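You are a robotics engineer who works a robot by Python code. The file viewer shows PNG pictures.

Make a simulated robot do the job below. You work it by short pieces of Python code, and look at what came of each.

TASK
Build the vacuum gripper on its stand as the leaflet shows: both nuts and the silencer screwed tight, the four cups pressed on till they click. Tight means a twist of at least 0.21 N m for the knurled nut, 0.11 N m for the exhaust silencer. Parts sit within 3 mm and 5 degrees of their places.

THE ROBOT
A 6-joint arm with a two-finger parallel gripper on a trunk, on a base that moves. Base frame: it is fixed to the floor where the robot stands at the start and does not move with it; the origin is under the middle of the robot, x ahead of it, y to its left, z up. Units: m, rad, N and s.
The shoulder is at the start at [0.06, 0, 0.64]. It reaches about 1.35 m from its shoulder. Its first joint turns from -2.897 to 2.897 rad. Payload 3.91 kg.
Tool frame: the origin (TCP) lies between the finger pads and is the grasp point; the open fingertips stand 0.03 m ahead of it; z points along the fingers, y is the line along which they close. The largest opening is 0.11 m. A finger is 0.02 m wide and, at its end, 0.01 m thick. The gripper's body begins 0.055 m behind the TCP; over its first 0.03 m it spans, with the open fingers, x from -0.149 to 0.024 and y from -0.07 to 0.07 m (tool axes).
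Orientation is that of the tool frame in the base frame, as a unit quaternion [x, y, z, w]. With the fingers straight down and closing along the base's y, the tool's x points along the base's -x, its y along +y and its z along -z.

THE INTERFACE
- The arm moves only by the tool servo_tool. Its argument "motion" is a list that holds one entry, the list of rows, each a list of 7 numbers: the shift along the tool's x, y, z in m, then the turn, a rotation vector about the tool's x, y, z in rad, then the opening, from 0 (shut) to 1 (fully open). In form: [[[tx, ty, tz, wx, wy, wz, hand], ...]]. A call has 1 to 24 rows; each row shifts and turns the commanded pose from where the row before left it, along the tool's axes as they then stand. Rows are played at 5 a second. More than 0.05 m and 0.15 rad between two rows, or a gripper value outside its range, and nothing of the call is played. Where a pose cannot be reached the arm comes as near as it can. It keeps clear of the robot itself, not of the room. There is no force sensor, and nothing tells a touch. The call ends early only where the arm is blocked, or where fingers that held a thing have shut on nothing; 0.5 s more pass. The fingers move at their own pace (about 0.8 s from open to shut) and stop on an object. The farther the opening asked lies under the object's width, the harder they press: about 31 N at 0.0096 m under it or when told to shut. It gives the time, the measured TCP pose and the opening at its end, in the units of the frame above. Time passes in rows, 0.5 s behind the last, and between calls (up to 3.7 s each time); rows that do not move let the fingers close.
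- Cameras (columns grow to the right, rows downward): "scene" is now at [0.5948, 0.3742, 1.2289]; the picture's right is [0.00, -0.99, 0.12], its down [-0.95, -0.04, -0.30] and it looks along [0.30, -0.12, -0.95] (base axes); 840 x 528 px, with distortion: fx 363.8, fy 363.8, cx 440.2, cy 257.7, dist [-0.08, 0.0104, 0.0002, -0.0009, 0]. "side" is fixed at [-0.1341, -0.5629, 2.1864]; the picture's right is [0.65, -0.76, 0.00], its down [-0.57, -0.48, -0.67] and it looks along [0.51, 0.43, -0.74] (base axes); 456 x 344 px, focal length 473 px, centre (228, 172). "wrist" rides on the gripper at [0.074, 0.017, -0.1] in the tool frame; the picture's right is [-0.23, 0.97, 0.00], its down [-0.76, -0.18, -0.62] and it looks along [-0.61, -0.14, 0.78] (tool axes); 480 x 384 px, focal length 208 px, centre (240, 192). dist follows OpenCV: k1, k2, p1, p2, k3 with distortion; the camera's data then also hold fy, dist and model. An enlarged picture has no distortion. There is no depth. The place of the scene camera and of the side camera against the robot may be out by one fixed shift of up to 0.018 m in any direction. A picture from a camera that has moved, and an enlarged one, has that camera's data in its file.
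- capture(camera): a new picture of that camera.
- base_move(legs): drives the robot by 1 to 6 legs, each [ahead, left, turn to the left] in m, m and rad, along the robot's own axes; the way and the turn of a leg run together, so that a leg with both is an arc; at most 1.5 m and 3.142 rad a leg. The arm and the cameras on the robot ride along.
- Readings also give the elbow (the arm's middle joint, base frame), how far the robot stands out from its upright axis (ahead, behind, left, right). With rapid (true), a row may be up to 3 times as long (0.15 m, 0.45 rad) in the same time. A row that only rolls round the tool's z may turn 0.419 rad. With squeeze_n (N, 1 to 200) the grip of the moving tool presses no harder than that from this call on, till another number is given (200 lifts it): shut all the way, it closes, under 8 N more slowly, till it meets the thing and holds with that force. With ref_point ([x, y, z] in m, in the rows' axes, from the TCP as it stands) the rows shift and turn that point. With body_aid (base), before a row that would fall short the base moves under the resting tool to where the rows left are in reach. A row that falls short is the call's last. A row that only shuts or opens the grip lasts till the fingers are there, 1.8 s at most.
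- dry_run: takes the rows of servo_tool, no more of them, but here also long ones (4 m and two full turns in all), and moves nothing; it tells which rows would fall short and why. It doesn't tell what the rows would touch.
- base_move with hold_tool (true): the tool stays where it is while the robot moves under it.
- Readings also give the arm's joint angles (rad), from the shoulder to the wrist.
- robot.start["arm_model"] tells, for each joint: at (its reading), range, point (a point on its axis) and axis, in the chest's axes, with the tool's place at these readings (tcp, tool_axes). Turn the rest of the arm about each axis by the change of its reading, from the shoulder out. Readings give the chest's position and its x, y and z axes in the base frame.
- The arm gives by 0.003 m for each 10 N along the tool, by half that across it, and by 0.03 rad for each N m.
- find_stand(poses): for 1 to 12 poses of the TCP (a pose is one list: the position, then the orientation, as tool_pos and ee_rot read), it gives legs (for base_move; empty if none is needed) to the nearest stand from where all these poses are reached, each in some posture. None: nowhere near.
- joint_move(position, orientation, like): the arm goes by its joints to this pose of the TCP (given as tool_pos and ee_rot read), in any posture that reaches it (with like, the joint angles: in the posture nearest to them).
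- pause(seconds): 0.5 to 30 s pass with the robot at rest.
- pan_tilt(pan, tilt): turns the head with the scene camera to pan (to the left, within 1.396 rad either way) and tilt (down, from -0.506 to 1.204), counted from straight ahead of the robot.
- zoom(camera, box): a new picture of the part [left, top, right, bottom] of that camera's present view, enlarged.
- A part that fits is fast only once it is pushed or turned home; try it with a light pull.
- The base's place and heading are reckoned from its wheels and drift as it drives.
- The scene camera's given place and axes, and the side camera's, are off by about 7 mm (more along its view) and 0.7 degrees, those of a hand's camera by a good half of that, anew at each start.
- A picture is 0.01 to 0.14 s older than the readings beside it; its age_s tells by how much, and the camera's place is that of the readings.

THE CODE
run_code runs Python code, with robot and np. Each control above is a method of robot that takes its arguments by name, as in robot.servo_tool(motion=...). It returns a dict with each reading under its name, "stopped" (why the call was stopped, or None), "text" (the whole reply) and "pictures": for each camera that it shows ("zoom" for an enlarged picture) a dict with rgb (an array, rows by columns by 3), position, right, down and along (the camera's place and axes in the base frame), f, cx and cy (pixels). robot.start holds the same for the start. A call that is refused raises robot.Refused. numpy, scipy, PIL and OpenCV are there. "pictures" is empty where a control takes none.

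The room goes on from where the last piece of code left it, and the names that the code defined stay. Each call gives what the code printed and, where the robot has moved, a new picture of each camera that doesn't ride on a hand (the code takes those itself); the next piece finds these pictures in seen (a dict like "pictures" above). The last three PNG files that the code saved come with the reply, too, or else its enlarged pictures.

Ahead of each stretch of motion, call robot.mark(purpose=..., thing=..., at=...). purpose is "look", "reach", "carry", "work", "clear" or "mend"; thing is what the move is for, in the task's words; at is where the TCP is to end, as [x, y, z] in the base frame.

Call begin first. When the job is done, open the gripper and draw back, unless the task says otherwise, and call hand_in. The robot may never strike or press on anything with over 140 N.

Request:
begin()

```text
The code runs in /workdir/runs/start0.
time: 0.0
tool_pos: [0.4504, 0.3866, 1.2019]
ee_rot: [0.0, 1.0, 0.001, -0.001]
width: 0.1101
joint angles: [-0.782, -0.035, 0.0, 1.367, 0.002, 1.806, 0.782]
elbow: [0.077, 0.0168, 1.2316]
robot x, y, heading: [-0.002, -0.0016, 0.002]
stands out: [0.602, 0.305, 0.457, 0.305]
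chest position: [0.0617, -0.0003, 0.6391]
chest axes: [[1.0, 0.0, -0.0022], [0.0, 1.0, -0.0013], [0.0022, 0.0013, 1.0]]
head pan, tilt: [-0.126, -0.309]
at 0 s; pictures: scene, side
```

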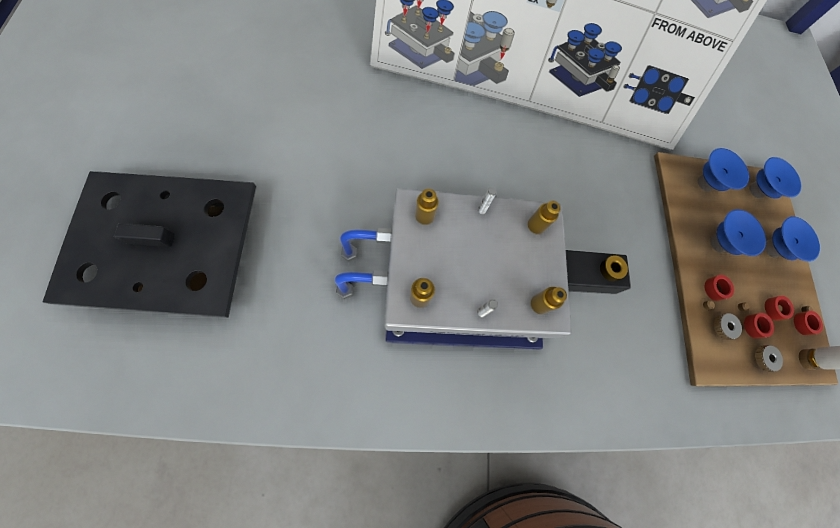

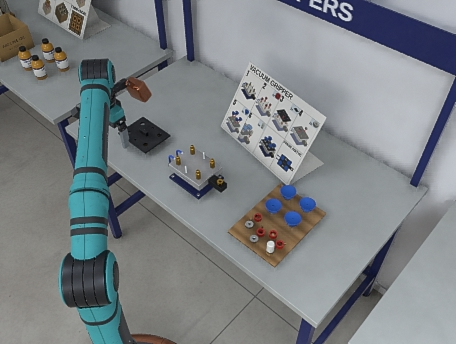

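```python
import json
print(robot.start.keys())
for k,v in robot.start.items():
    if k!='pictures': print(k, v)
for k,v in robot.start['pictures'].items():
    print(k, {a:b for a,b in v.items() if a!='rgb'})
r=robot.zoom(camera='side', box=[215,55,335,190])
print(r['text'])
```

```text
dict_keys(['stopped', 'text', 'time', 'tool_pos', 'ee_rot', 'width', 'joint angles', 'elbow', 'robot x, y, heading', 'stands out', 'chest position', 'chest axes', 'head pan, tilt', 'pictures', 'arm_model'])
stopped None
text time: 0.0
tool_pos: [0.4504, 0.3866, 1.2019]
ee_rot: [0.0, 1.0, 0.001, -0.001]
width: 0.1101
joint angles: [-0.782, -0.035, 0.0, 1.367, 0.002, 1.806, 0.782]
elbow: [0.077, 0.0168, 1.2316]
robot x, y, heading: [-0.002, -0.0016, 0.002]
stands out: [0.602, 0.305, 0.457, 0.305]
chest position: [0.0617, -0.0003, 0.6391]
chest axes: [[1.0, 0.0, -0.0022], [0.0, 1.0, -0.0013], [0.0022, 0.0013, 1.0]]
head pan, tilt: [-0.126, -0.309]
time 0.0
tool_pos [0.4504, 0.3866, 1.2019]
ee_rot [0.0, 1.0, 0.001, -0.001]
width 0.1101
joint angles [-0.782, -0.035, 0.0, 1.367, 0.002, 1.806, 0.782]
elbow [0.077, 0.0168, 1.2316]
robot x, y, heading [-0.002, -0.0016, 0.002]
stands out [0.602, 0.305, 0.457, 0.305]
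chest position [0.0617, -0.0003, 0.6391]
chest axes [[1.0, 0.0, -0.0022], [0.0, 1.0, -0.0013], [0.0022, 0.0013, 1.0]]
head pan, tilt [-0.126, -0.309]
arm_model {'at': [-0.78173, -0.03438, 0.0, 1.36607, 0.00227, 1.80729, 0.78226], 'range': [[-2.86234, 2.86234], [-1.46608, 2.05949], [0.0, 0.0], [0.03491, 2.56563], [-2.86234, 2.86234], [-2.00713, 2.00713], [-3.00197, 3.00197]], 'point': [[-0.0011, -0.0006, -0.1493], [-0.0014, -0.0008, 0.0007], [-0.0062, -0.0054, 0.1784], [0.0156, 0.0166, 0.5948], [0.1283, 0.1286, 0.6815], [0.3847, 0.3832, 0.7705], [0.3849, 0.3836, 0.7005]], 'axis': [[0.0022, 0.0013, -1.0], [-0.7045, 0.7097, -0.0007], [0.0, 0.0, 0.0], [-0.7045, 0.7097, -0.0007], [0.689, 0.6842, 0.2392], [-0.7049, 0.7093, 0.0016], [0.0025, 0.0047, -1.0]], 'slides': [False, False, False, False, False, False, False], 'tcp': [0.3852, 0.3842, 0.5655], 'tool_axes': [[-1.0, 0.0, -0.0025], [0.0, 1.0, 0.0047], [0.0025, 0.0047, -1.0]]}
scene {'position': array([0.5948, 0.3742, 1.2289]), 'right': array([ 2.000e-04, -9.923e-01,  1.239e-01]), 'down': array([-0.9534, -0.0376, -0.2994]), 'along': array([ 0.3018, -0.1181, -0.946 ]), 'f': 363.8, 'cx': 440.2, 'cy': 257.7, 'fy': 363.8, 'dist': array([-0.08  ,  0.0104,  0.0002, -0.0009,  0.    ]), 'model': 'radial', 'age_s': 0.016}
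wrist {'position': array([0.377 , 0.4031, 1.3013]), 'right': array([0.2276, 0.9737, 0.0011]), 'down': array([ 0.7631, -0.1791,  0.6209]), 'along': array([ 0.6047, -0.1406, -0.7839]), 'f': 207.9, 'cx': 240.0, 'cy': 192.0, 'age_s': 0.021}
side {'position': array([-0.1341, -0.5629,  2.1864]), 'right': array([ 0.6479, -0.7617,  0.    ]), 'down': array([-0.5655, -0.481 , -0.6699]), 'along': array([ 0.5103,  0.434 , -0.7424]), 'f': 472.6, 'cx': 228.0, 'cy': 172.0, 'age_s': 0.05}
2.55 times; it has an f, cx and cy of its own
at 0 s; pictures: 002_zoom.png
```

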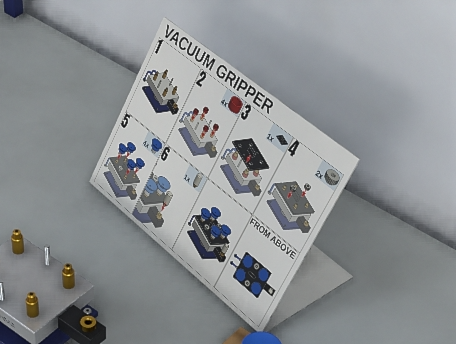

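```python
from PIL import Image
def save(p,name,scale=1):
    im=Image.fromarray(np.asarray(p['rgb'] if isinstance(p,dict) else p).astype(np.uint8))
    if scale!=1: im=im.resize((int(im.width*scale),int(im.height*scale)),Image.LANCZOS)
    im.save(name)
def zm(cam,box):
    r=robot.zoom(camera=cam,box=box); return r['pictures']['zoom']
a=zm('side',[232,65,292,110]); b=zm('side',[272,85,332,130]); c=zm('side',[215,105,275,150]); d=zm('side',[255,125,315,185])
print([x['rgb'].shape for x in (a,b,c,d)])
save(a,'a.png',2);save(b,'b.png',2);save(c,'c.png',2)
```

```text
[(344, 456, 3), (344, 456, 3), (344, 456, 3), (344, 456, 3)]
at 0 s; pictures: a.png, b.png, c.png
```

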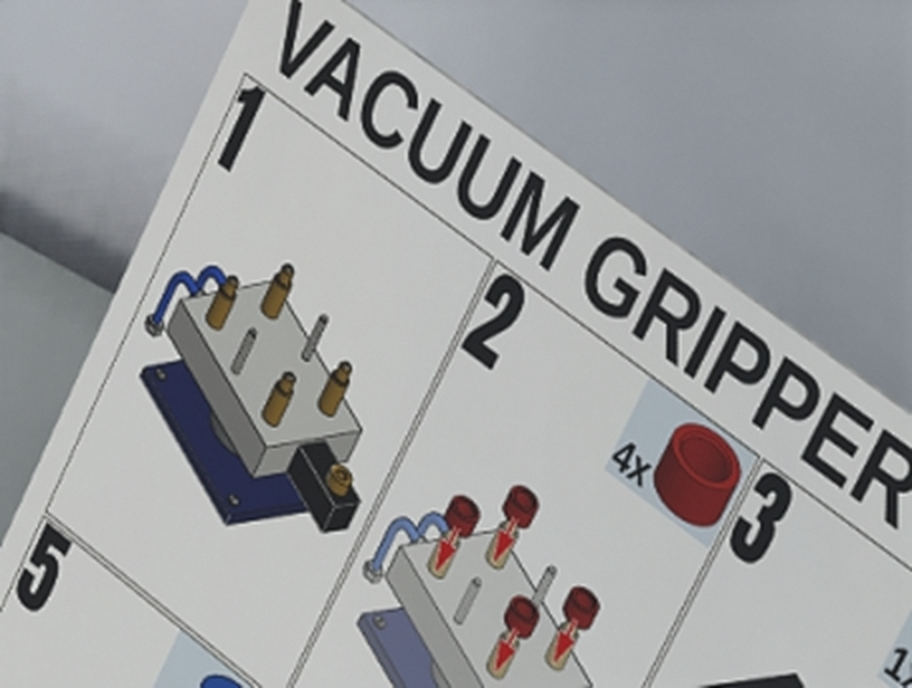

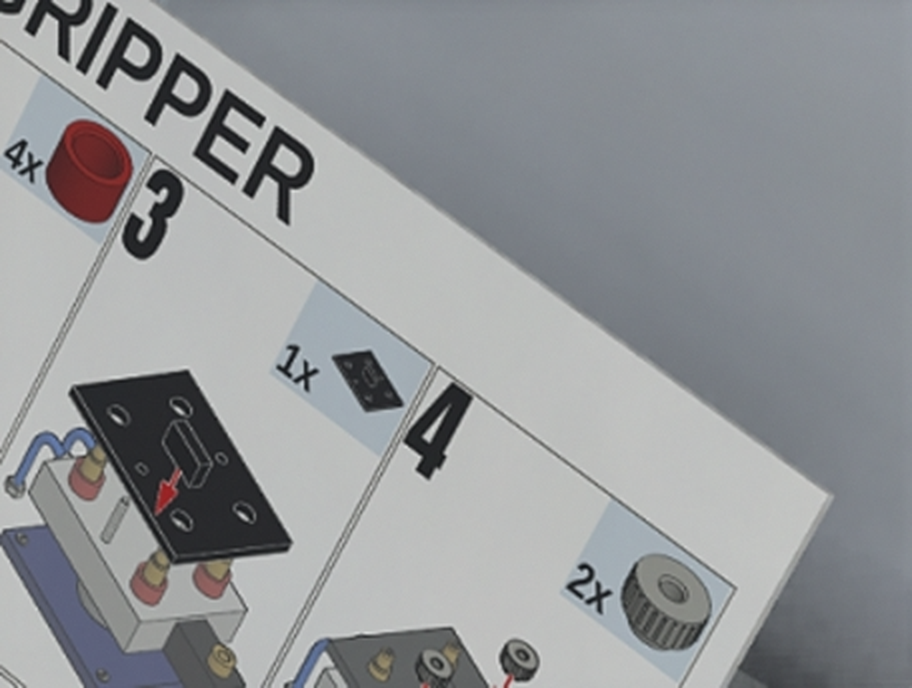

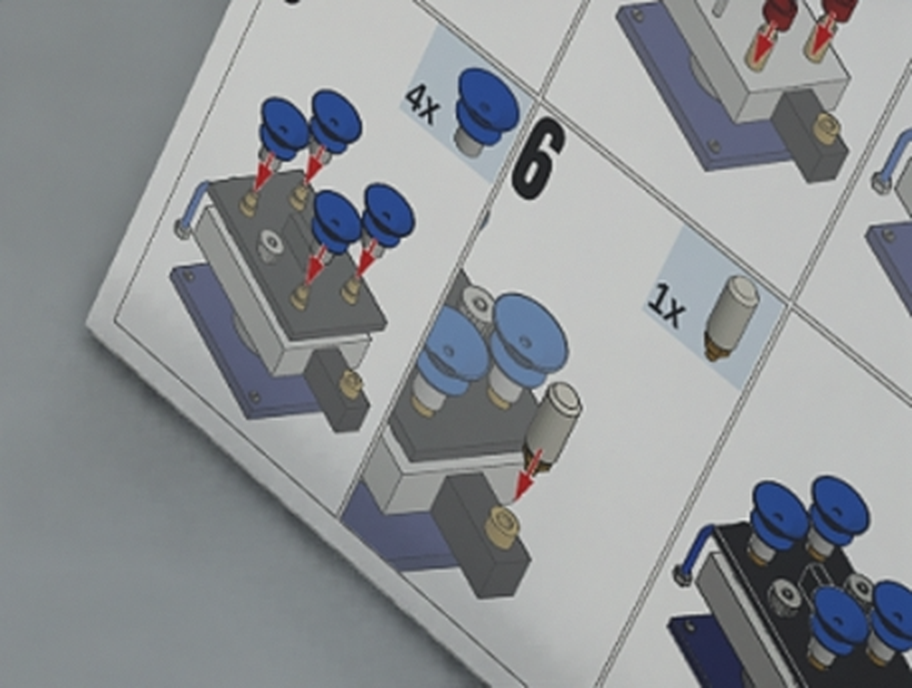

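```python
e=zm('side',[270,105,330,150])
save(d,'a.png',2);save(e,'b.png',2)
f=zm('scene',[520,0,760,150]); save(f,'c.png',1.3); print({k:v for k,v in f.items() if k!='rgb'})
```

```text
{'position': array([0.5948, 0.3742, 1.2289]), 'right': array([ 2.000e-04, -9.923e-01,  1.239e-01]), 'down': array([-0.9534, -0.0376, -0.2994]), 'along': array([ 0.3018, -0.1181, -0.946 ]), 'f': 1071.9, 'cx': -225.1, 'cy': 846.6, 'age_s': 0.016}
at 0 s; pictures: a.png, b.png, c.png
```

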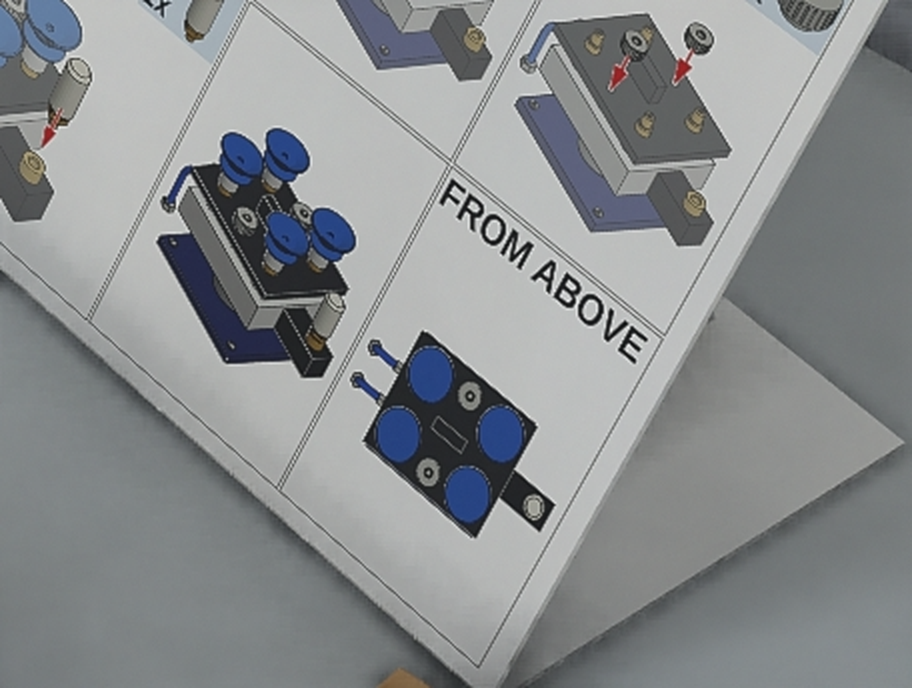

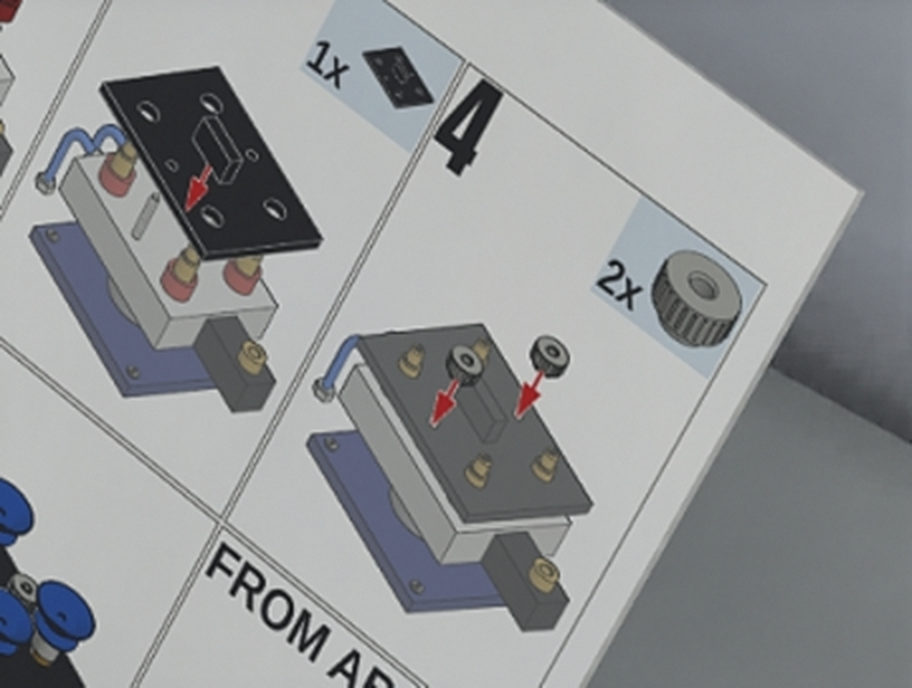

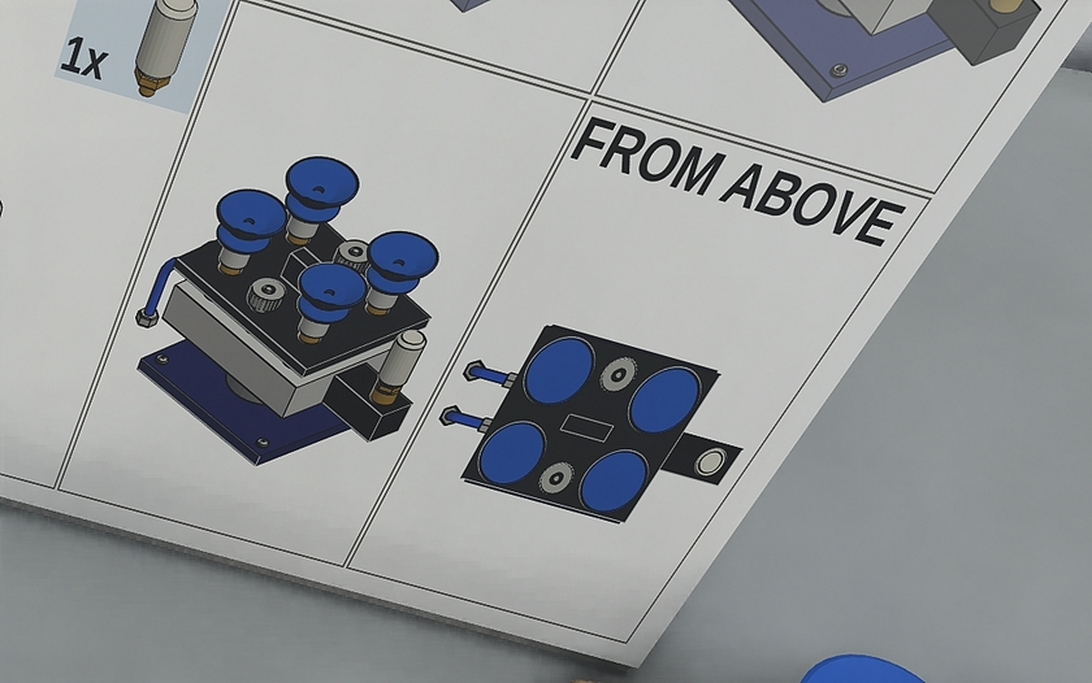

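```python
S0=robot.start['pictures']
z_st=zm('scene',[330,165,640,360]); z_tr=zm('scene',[600,130,840,400]); z_pl=zm('scene',[30,160,290,325])
save(z_st,'a.png',1.5);save(z_tr,'b.png',1.5);save(z_pl,'c.png',1.5)
for z in (z_st,z_tr,z_pl): print(z['rgb'].shape,{k:v for k,v in z.items() if k!='rgb'})
```

```text
(526, 840, 3) {'position': array([0.5948, 0.3742, 1.2289]), 'right': array([ 2.000e-04, -9.923e-01,  1.239e-01]), 'down': array([-0.9534, -0.0376, -0.2994]), 'along': array([ 0.3018, -0.1181, -0.946 ]), 'f': 950.4, 'cx': 295.9, 'cy': 249.9, 'age_s': 0.016}
(526, 840, 3) {'position': array([0.5948, 0.3742, 1.2289]), 'right': array([ 2.000e-04, -9.923e-01,  1.239e-01]), 'down': array([-0.9534, -0.0376, -0.2994]), 'along': array([ 0.3018, -0.1181, -0.946 ]), 'f': 631.8, 'cx': -51.5, 'cy': 248.6, 'age_s': 0.016}
(526, 840, 3) {'position': array([0.5948, 0.3742, 1.2289]), 'right': array([ 2.000e-04, -9.923e-01,  1.239e-01]), 'down': array([-0.9534, -0.0376, -0.2994]), 'along': array([ 0.3018, -0.1181, -0.946 ]), 'f': 1004.8, 'cx': 1260.1, 'cy': 310.3, 'age_s': 0.016}
at 0 s; pictures: a.png, b.png, c.png
```

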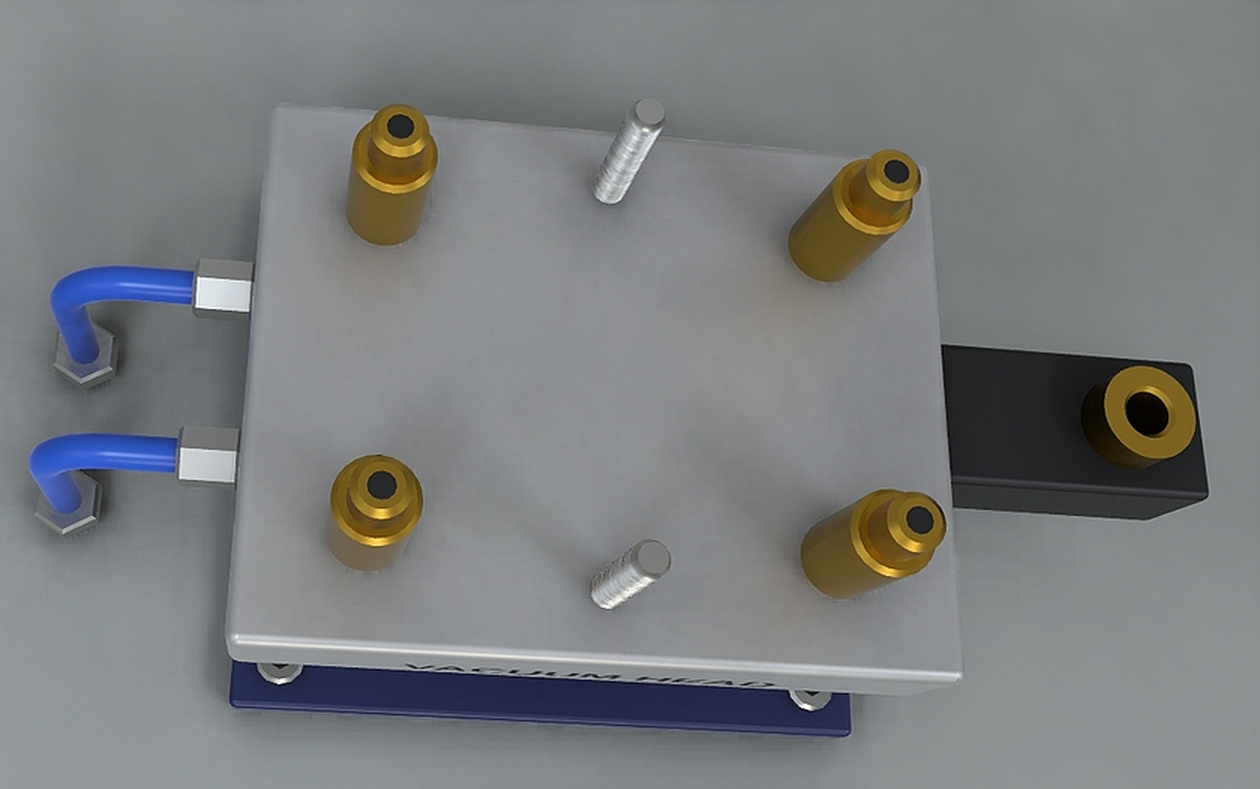

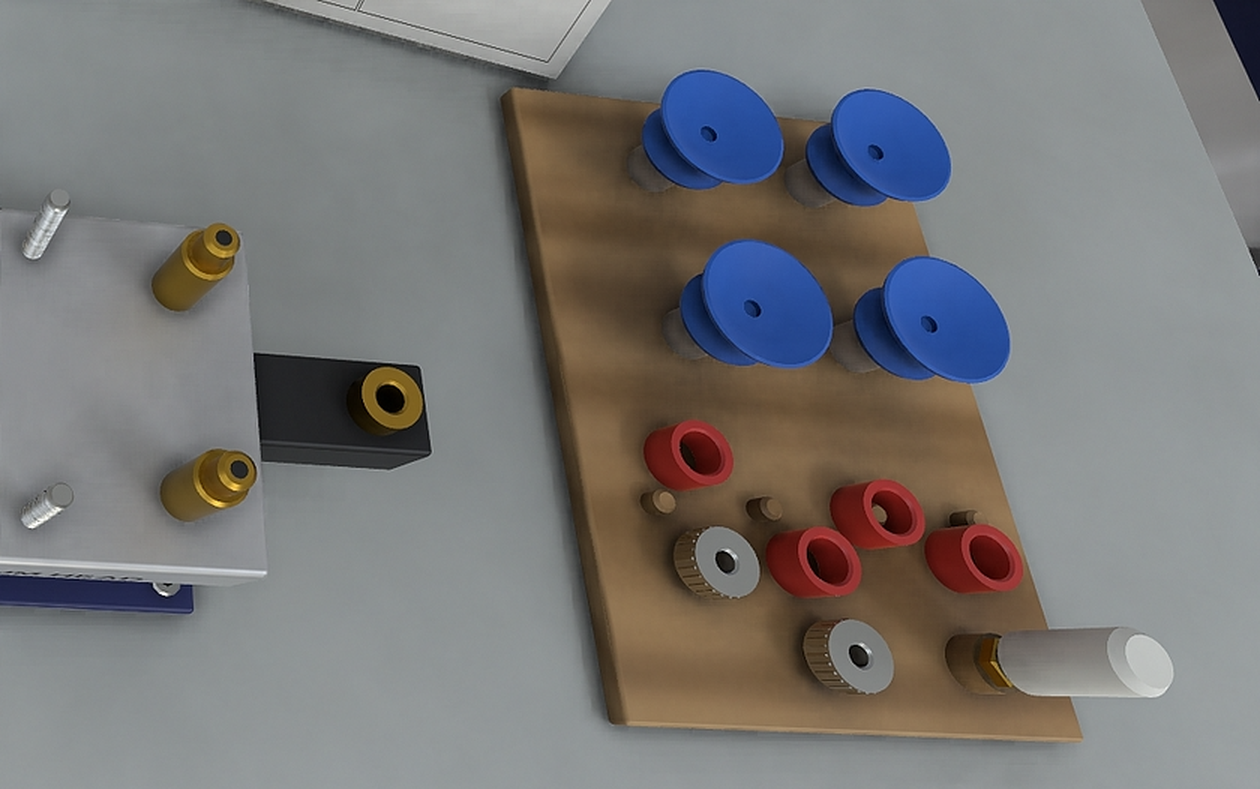

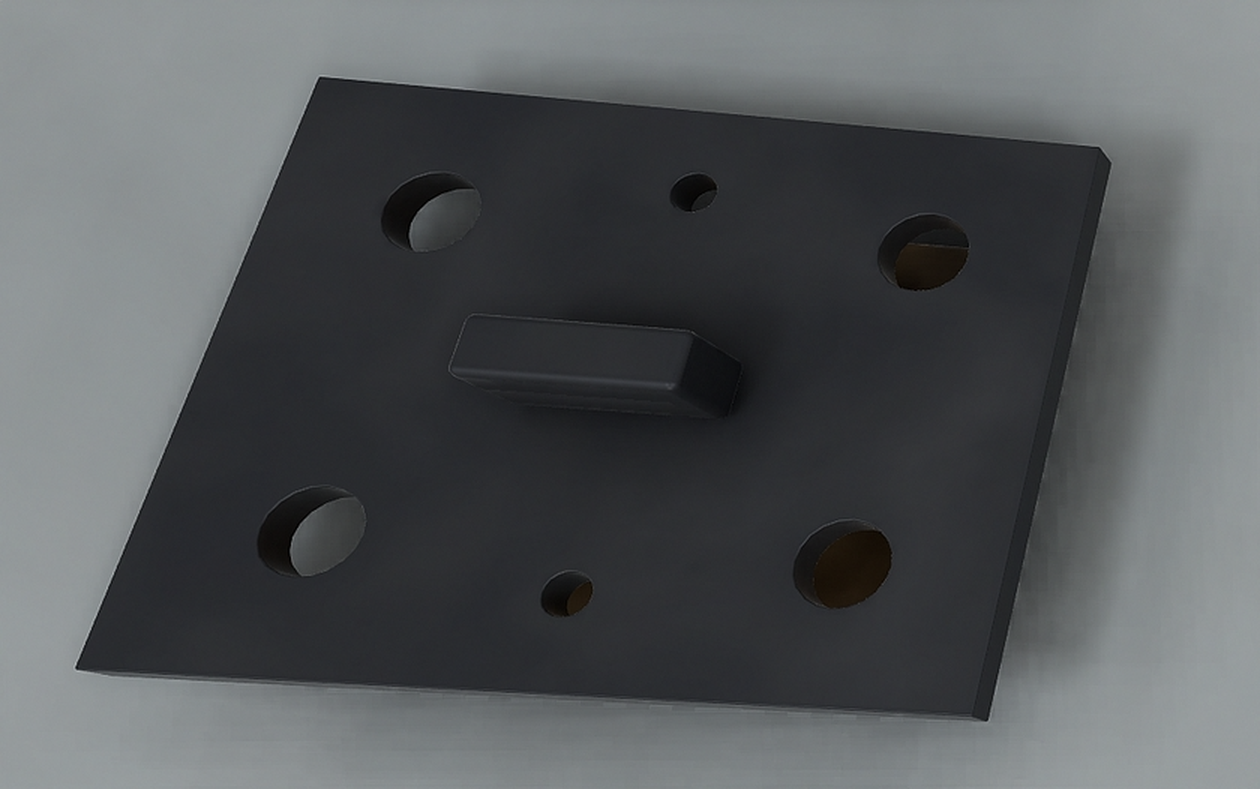

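```python
a=zm('side',[70,55,180,160]); save(a,'a.png',2)
w=robot.capture(camera='wrist'); print(w['text']); save(w['pictures']['wrist'],'b.png',2)
c=zm('side',[220,175,330,275]); save(c,'c.png',2)
```

```text
taken
at 0 s; pictures: a.png, b.png, c.png
```

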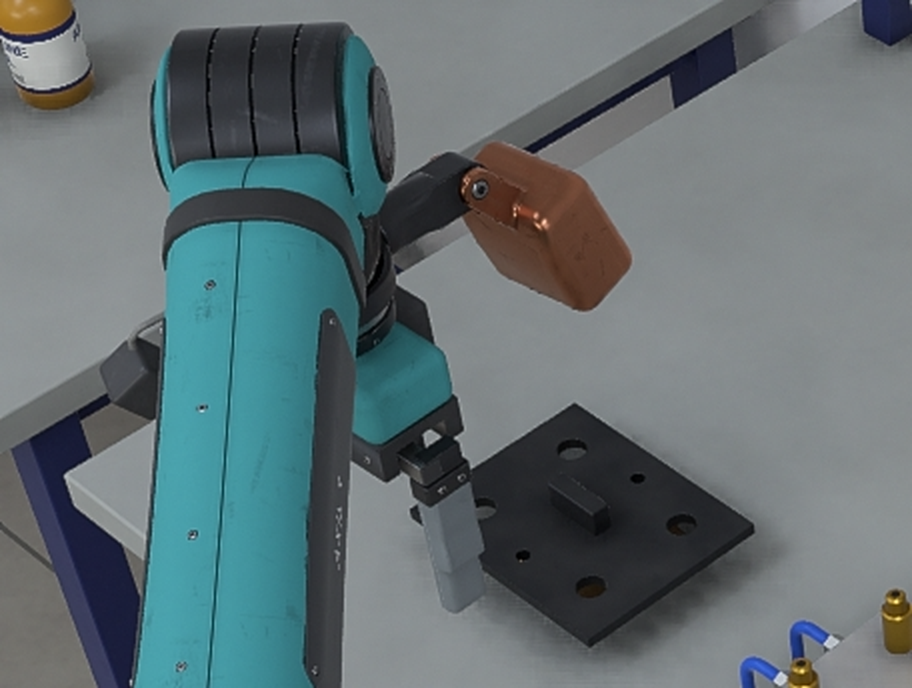

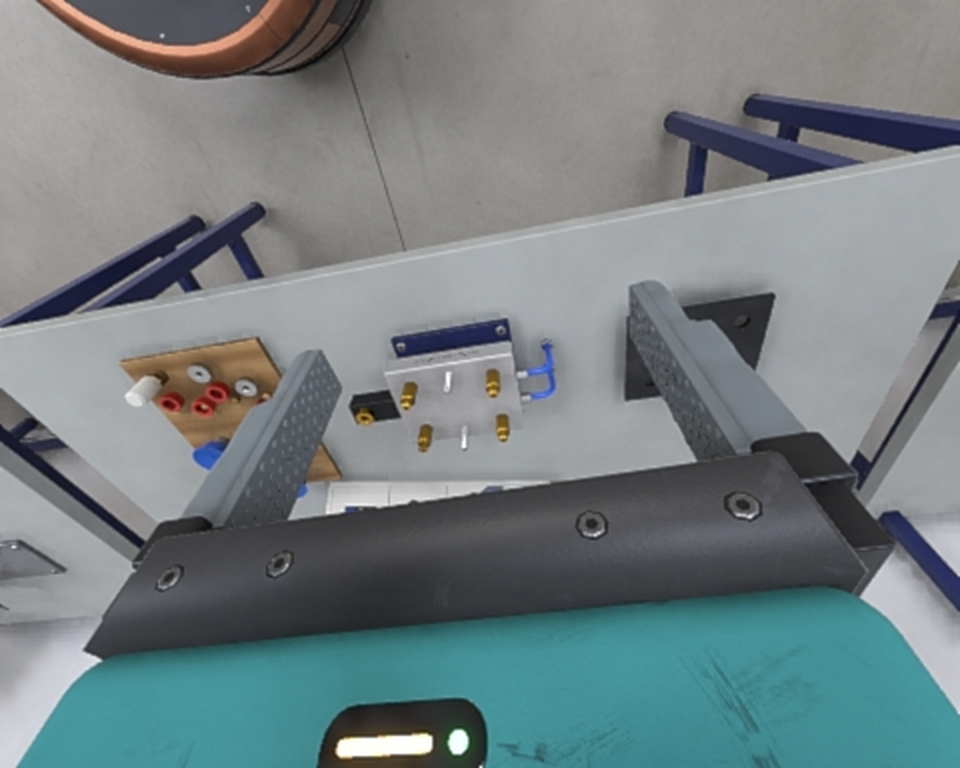

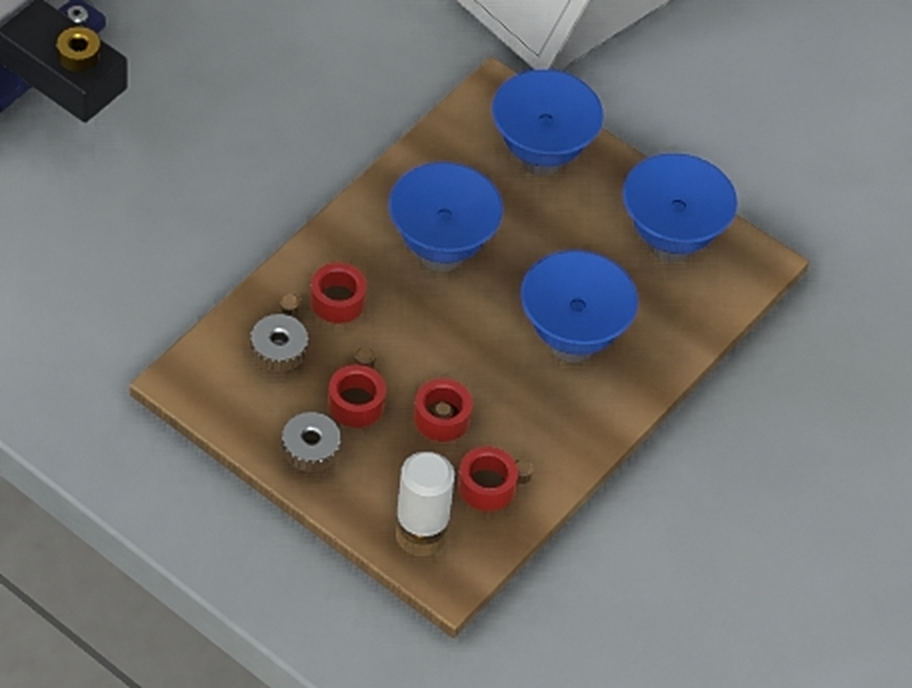

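```python
s_st=zm('side',[160,138,236,200]); save(s_st,'a.png',2.5)
w_st=zm('wrist',[170,150,285,235]); save(w_st,'b.png',2.5)
w_tr=zm('wrist',[55,160,155,240]); save(w_tr,'c.png',2.5)
for z in (s_st,w_st,w_tr): print(z['rgb'].shape,{k:v for k,v in z.items() if k!='rgb'})
```

```text
(344, 456, 3) {'position': array([-0.1341, -0.5629,  2.1864]), 'right': array([ 0.6479, -0.7617,  0.    ]), 'down': array([-0.5655, -0.481 , -0.6699]), 'along': array([ 0.5103,  0.434 , -0.7424]), 'f': 2622.0, 'cx': 394.5, 'cy': 188.6, 'age_s': 0.05}
(384, 480, 3) {'position': array([0.377 , 0.4031, 1.3013]), 'right': array([0.2276, 0.9737, 0.0011]), 'down': array([ 0.7631, -0.1791,  0.6209]), 'along': array([ 0.6047, -0.1406, -0.7839]), 'f': 867.9, 'cx': 292.2, 'cy': 189.9, 'age_s': 0.021}
(384, 480, 3) {'position': array([0.377 , 0.4031, 1.3013]), 'right': array([0.2276, 0.9737, 0.0011]), 'down': array([ 0.7631, -0.1791,  0.6209]), 'along': array([ 0.6047, -0.1406, -0.7839]), 'f': 998.1, 'cx': 888.0, 'cy': 153.6, 'age_s': 0.021}
at 0 s; pictures: a.png, b.png, c.png
```

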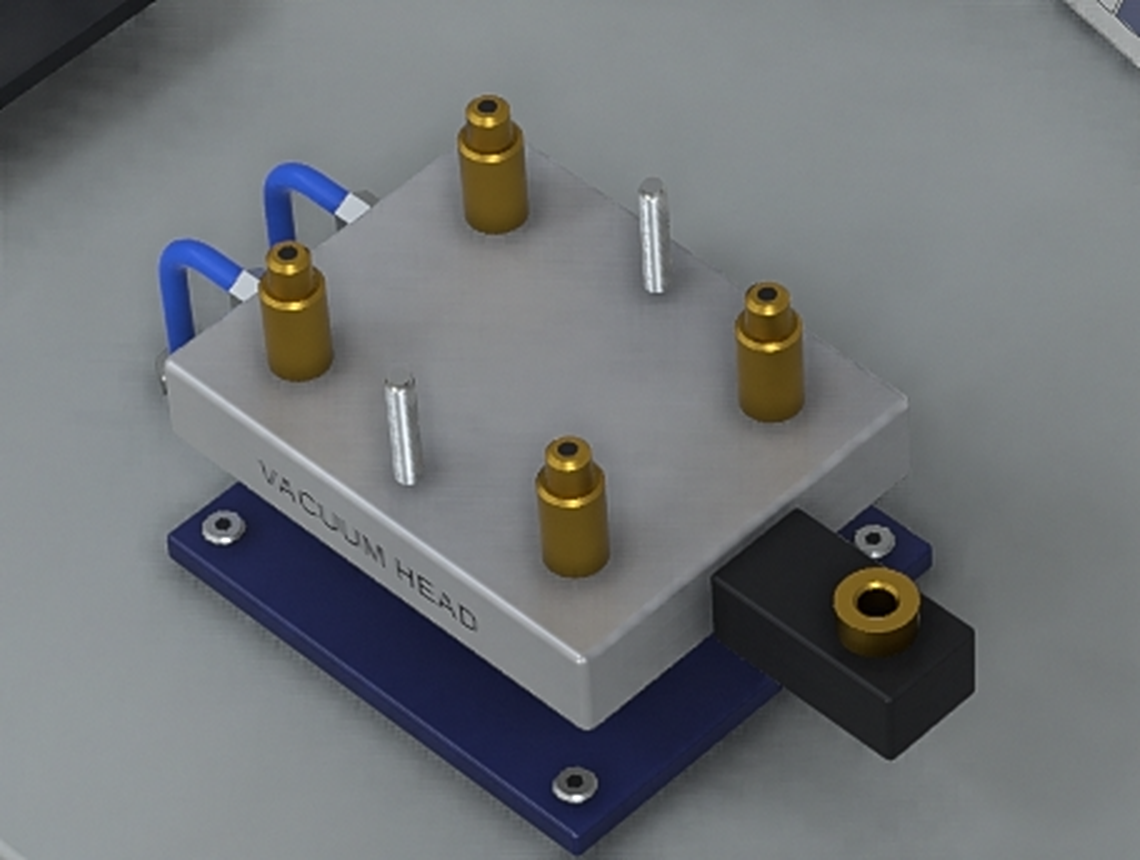

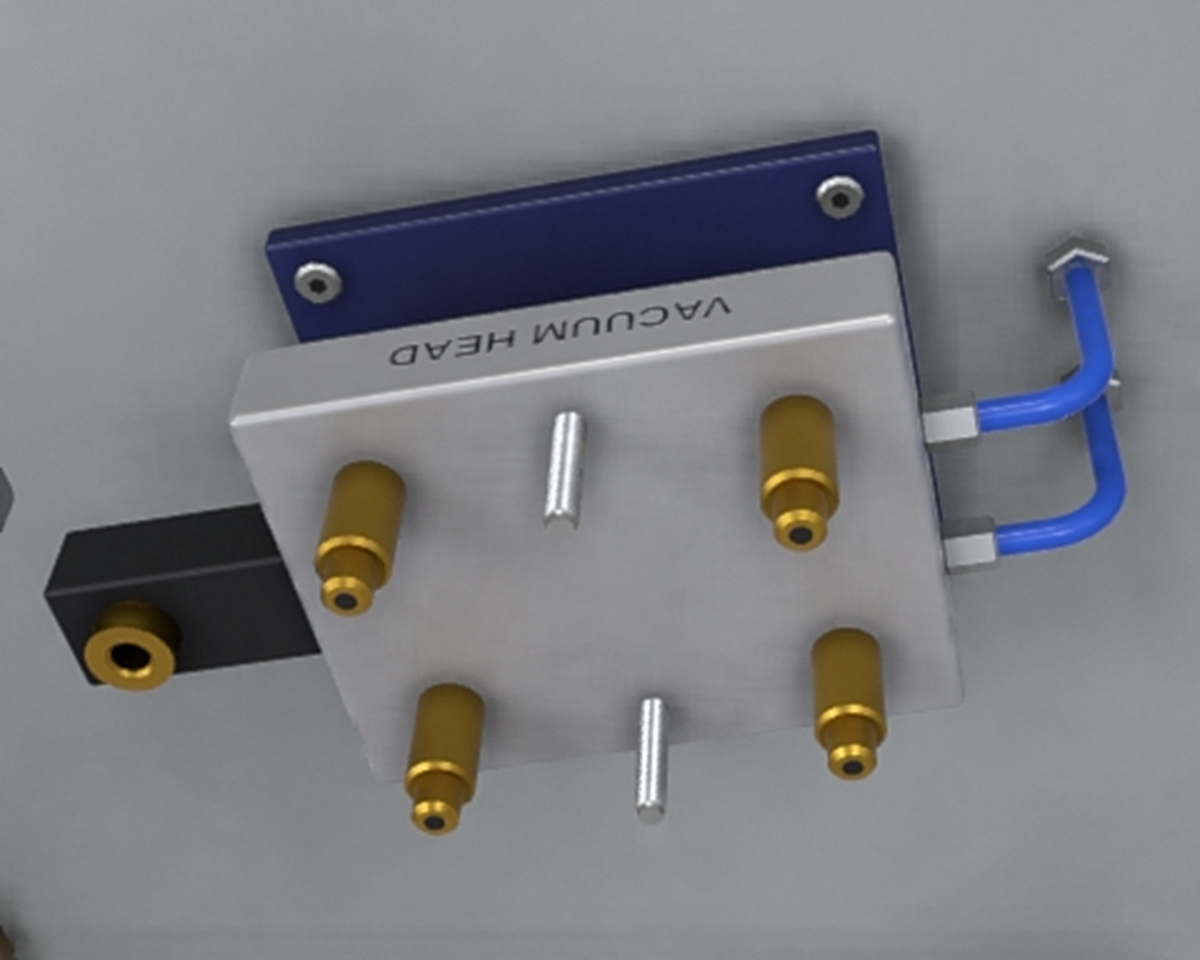

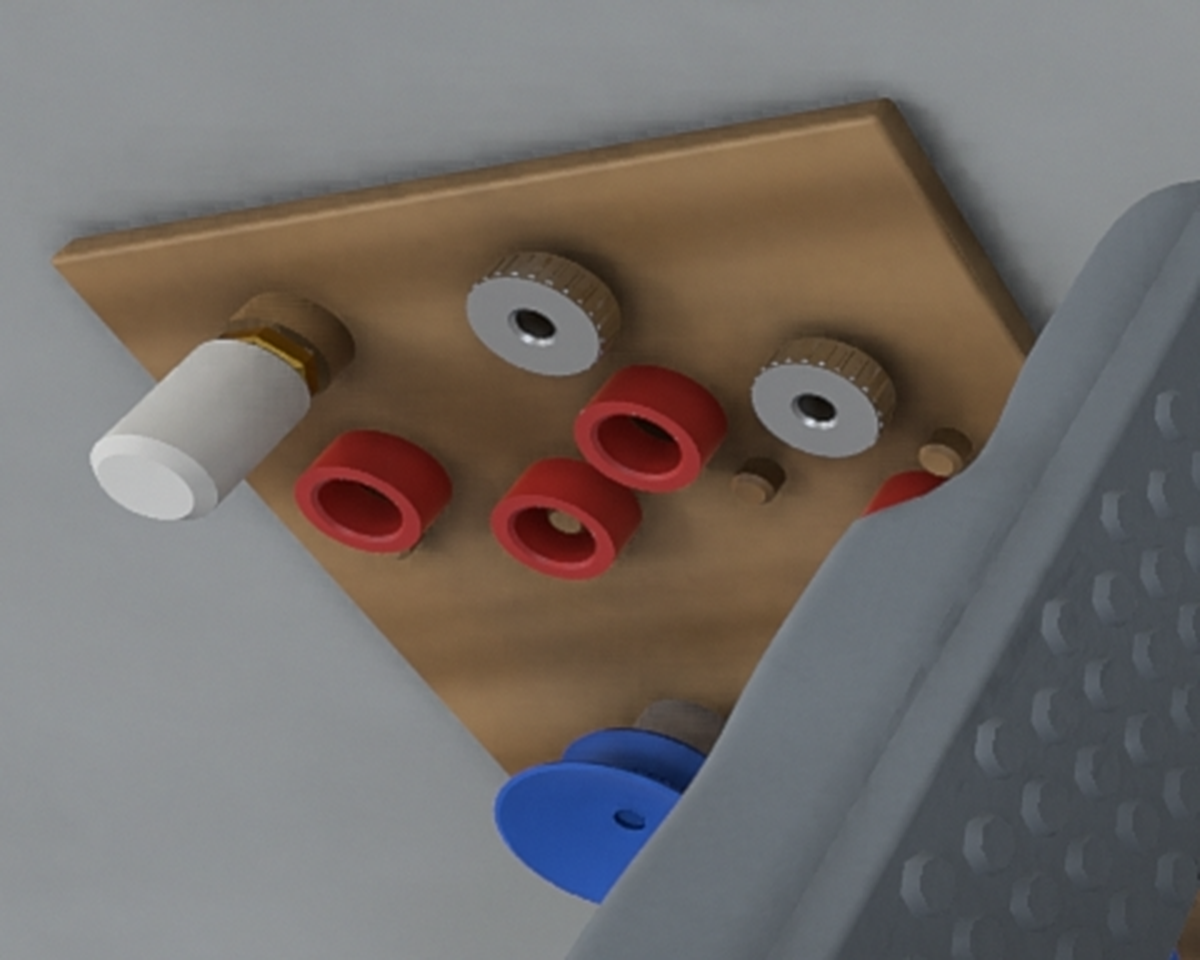

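```python
from scipy.spatial.transform import Rotation as Rot
from scipy.optimize import least_squares
import cv2
np.set_printoptions(precision=4,suppress=True,linewidth=160)
def camR(c):
    M=np.array([c['right'],c['down'],c['along']]).T
    U,_,Vt=np.linalg.svd(M); return U@Vt
def ray(c,u,v,s=1):
    d=camR(c)@np.array([(u/s-c['cx'])/c['f'],(v/s-c['cy'])/c['f'],1]); return np.array(c['position']),d/np.linalg.norm(d)
def tri(rays):
    A=np.zeros((3,3));b=np.zeros(3)
    for o,d in rays:
        M=np.eye(3)-np.outer(d,d);A+=M;b+=M@o
    p=np.linalg.solve(A,b)
    return p,[float(round(1000*np.linalg.norm(np.cross(p-o,d)),1)) for o,d in rays]
sc=dict(FL=(400,126),FR=(896,172),NL=(381,485),NR=(919,520),SF=(649,112),SN=(653,556),P=(1149,412))
sd=dict(FL=(487,106),FR=(767,293),NL=(288,253),NR=(568,449),SF=(651,186),SN=(399,379),P=(877,599))
wr=dict(FL=(852,767),FR=(434,823),NL=(801,535),NR=(345,601),SF=(650,814),SN=(561,526),P=(129,657))
for k in sc:
    r1=ray(z_st,*sc[k],1.5);r2=ray(s_st,*sd[k],2.5);r3=ray(w_st,*wr[k],2.5)
    print(k,tri([r1,r2,r3]),tri([r1,r3]),tri([r2,r3]))
```

```text
FL (array([0.7359, 0.3488, 0.9502]), [3.8, 5.3, 1.7]) (array([0.742 , 0.348 , 0.9466]), [0.7, 0.7]) (array([0.7317, 0.3477, 0.9523]), [3.2, 3.2])
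FR (array([0.7303, 0.2441, 0.9531]), [6.3, 4.9, 5.1]) (array([0.7313, 0.2449, 0.9559]), [5.2, 5.2]) (array([0.7316, 0.2473, 0.9481]), [3.3, 3.3])
NL (array([0.6602, 0.3514, 0.9512]), [0.9, 4.4, 4.7]) (array([0.6572, 0.3529, 0.9621]), [0.2, 0.2]) (array([0.6602, 0.3508, 0.9515]), [4.5, 4.5])
NR (array([0.6554, 0.2468, 0.9536]), [5.3, 4.5, 7.3]) (array([0.6513, 0.2529, 0.967 ]), [5.0, 5.0]) (array([0.6596, 0.2503, 0.9472]), [4.4, 4.4])
SF (array([0.7431, 0.2959, 0.9488]), [5.0, 5.3, 2.4]) (array([0.7507, 0.2938, 0.9433]), [2.5, 2.5]) (array([0.7414, 0.2975, 0.9473]), [3.2, 3.2])
SN (array([0.6478, 0.2992, 0.9494]), [2.7, 4.5, 5.9]) (array([0.6447, 0.3027, 0.9616]), [2.7, 2.7]) (array([0.6505, 0.3013, 0.9459]), [4.8, 4.8])
P (array([0.6896, 0.173 , 0.9204]), [7.9, 4.5, 8.8]) (array([0.683 , 0.1833, 0.9371]), [7.1, 7.1]) (array([0.695 , 0.1771, 0.9112]), [3.8, 3.8])
at 0 s; pictures: none, as the robot has not moved
```

```python
s_tr=zm('side',[232,205,302,260]); save(s_tr,'a.png',2.5)
s_pl=zm('side',[110,105,186,162]); save(s_pl,'b.png',2.5)
w_pl=zm('wrist',[305,135,395,207]); save(w_pl,'c.png',2.5)
```

```text
at 0 s; pictures: a.png, b.png, c.png
```

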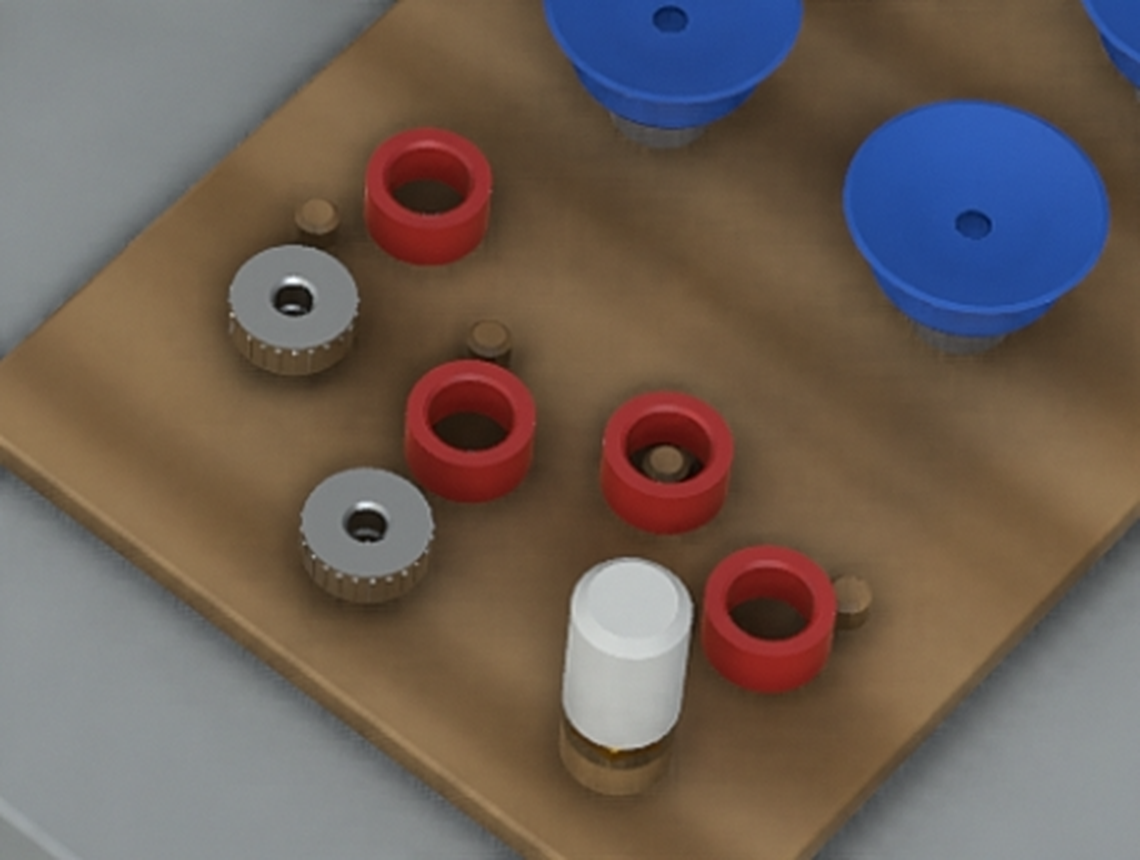

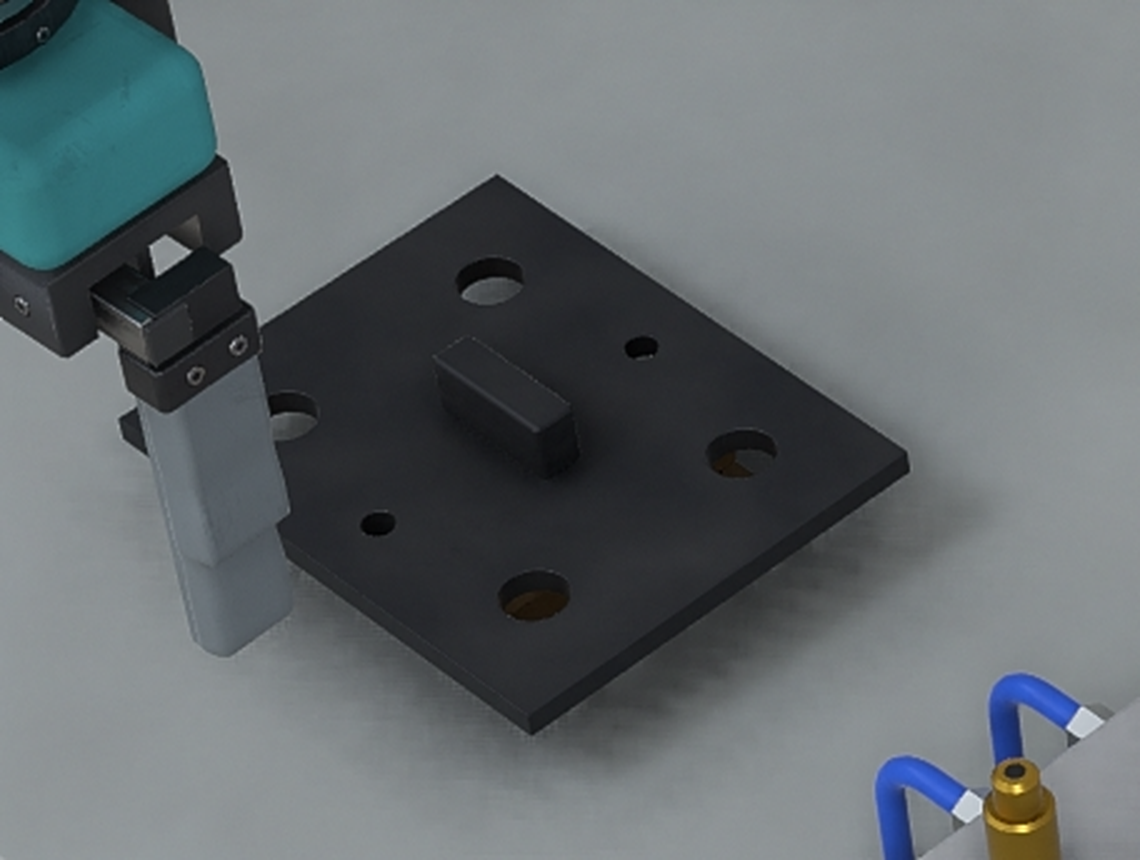

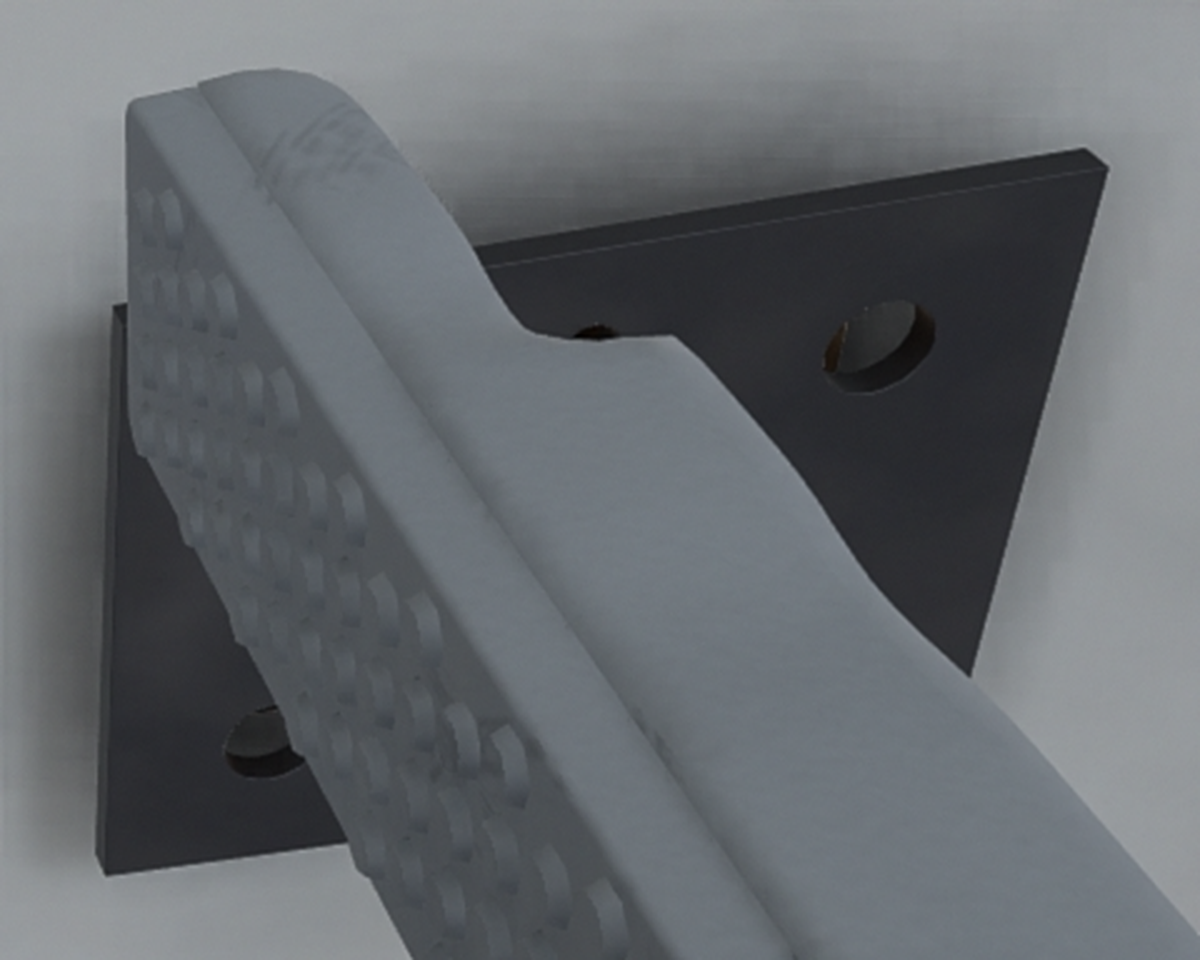

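```python
s_cu=zm('side',[258,176,334,233]); save(s_cu,'a.png',2.5)
s_lf=zm('side',[210,55,340,190]); save(s_lf,'b.png',2.5)
z_lf=zm('scene',[350,0,780,200]); save(z_lf,'c.png',1.5)
```

```text
at 0 s; pictures: a.png, b.png, c.png
```

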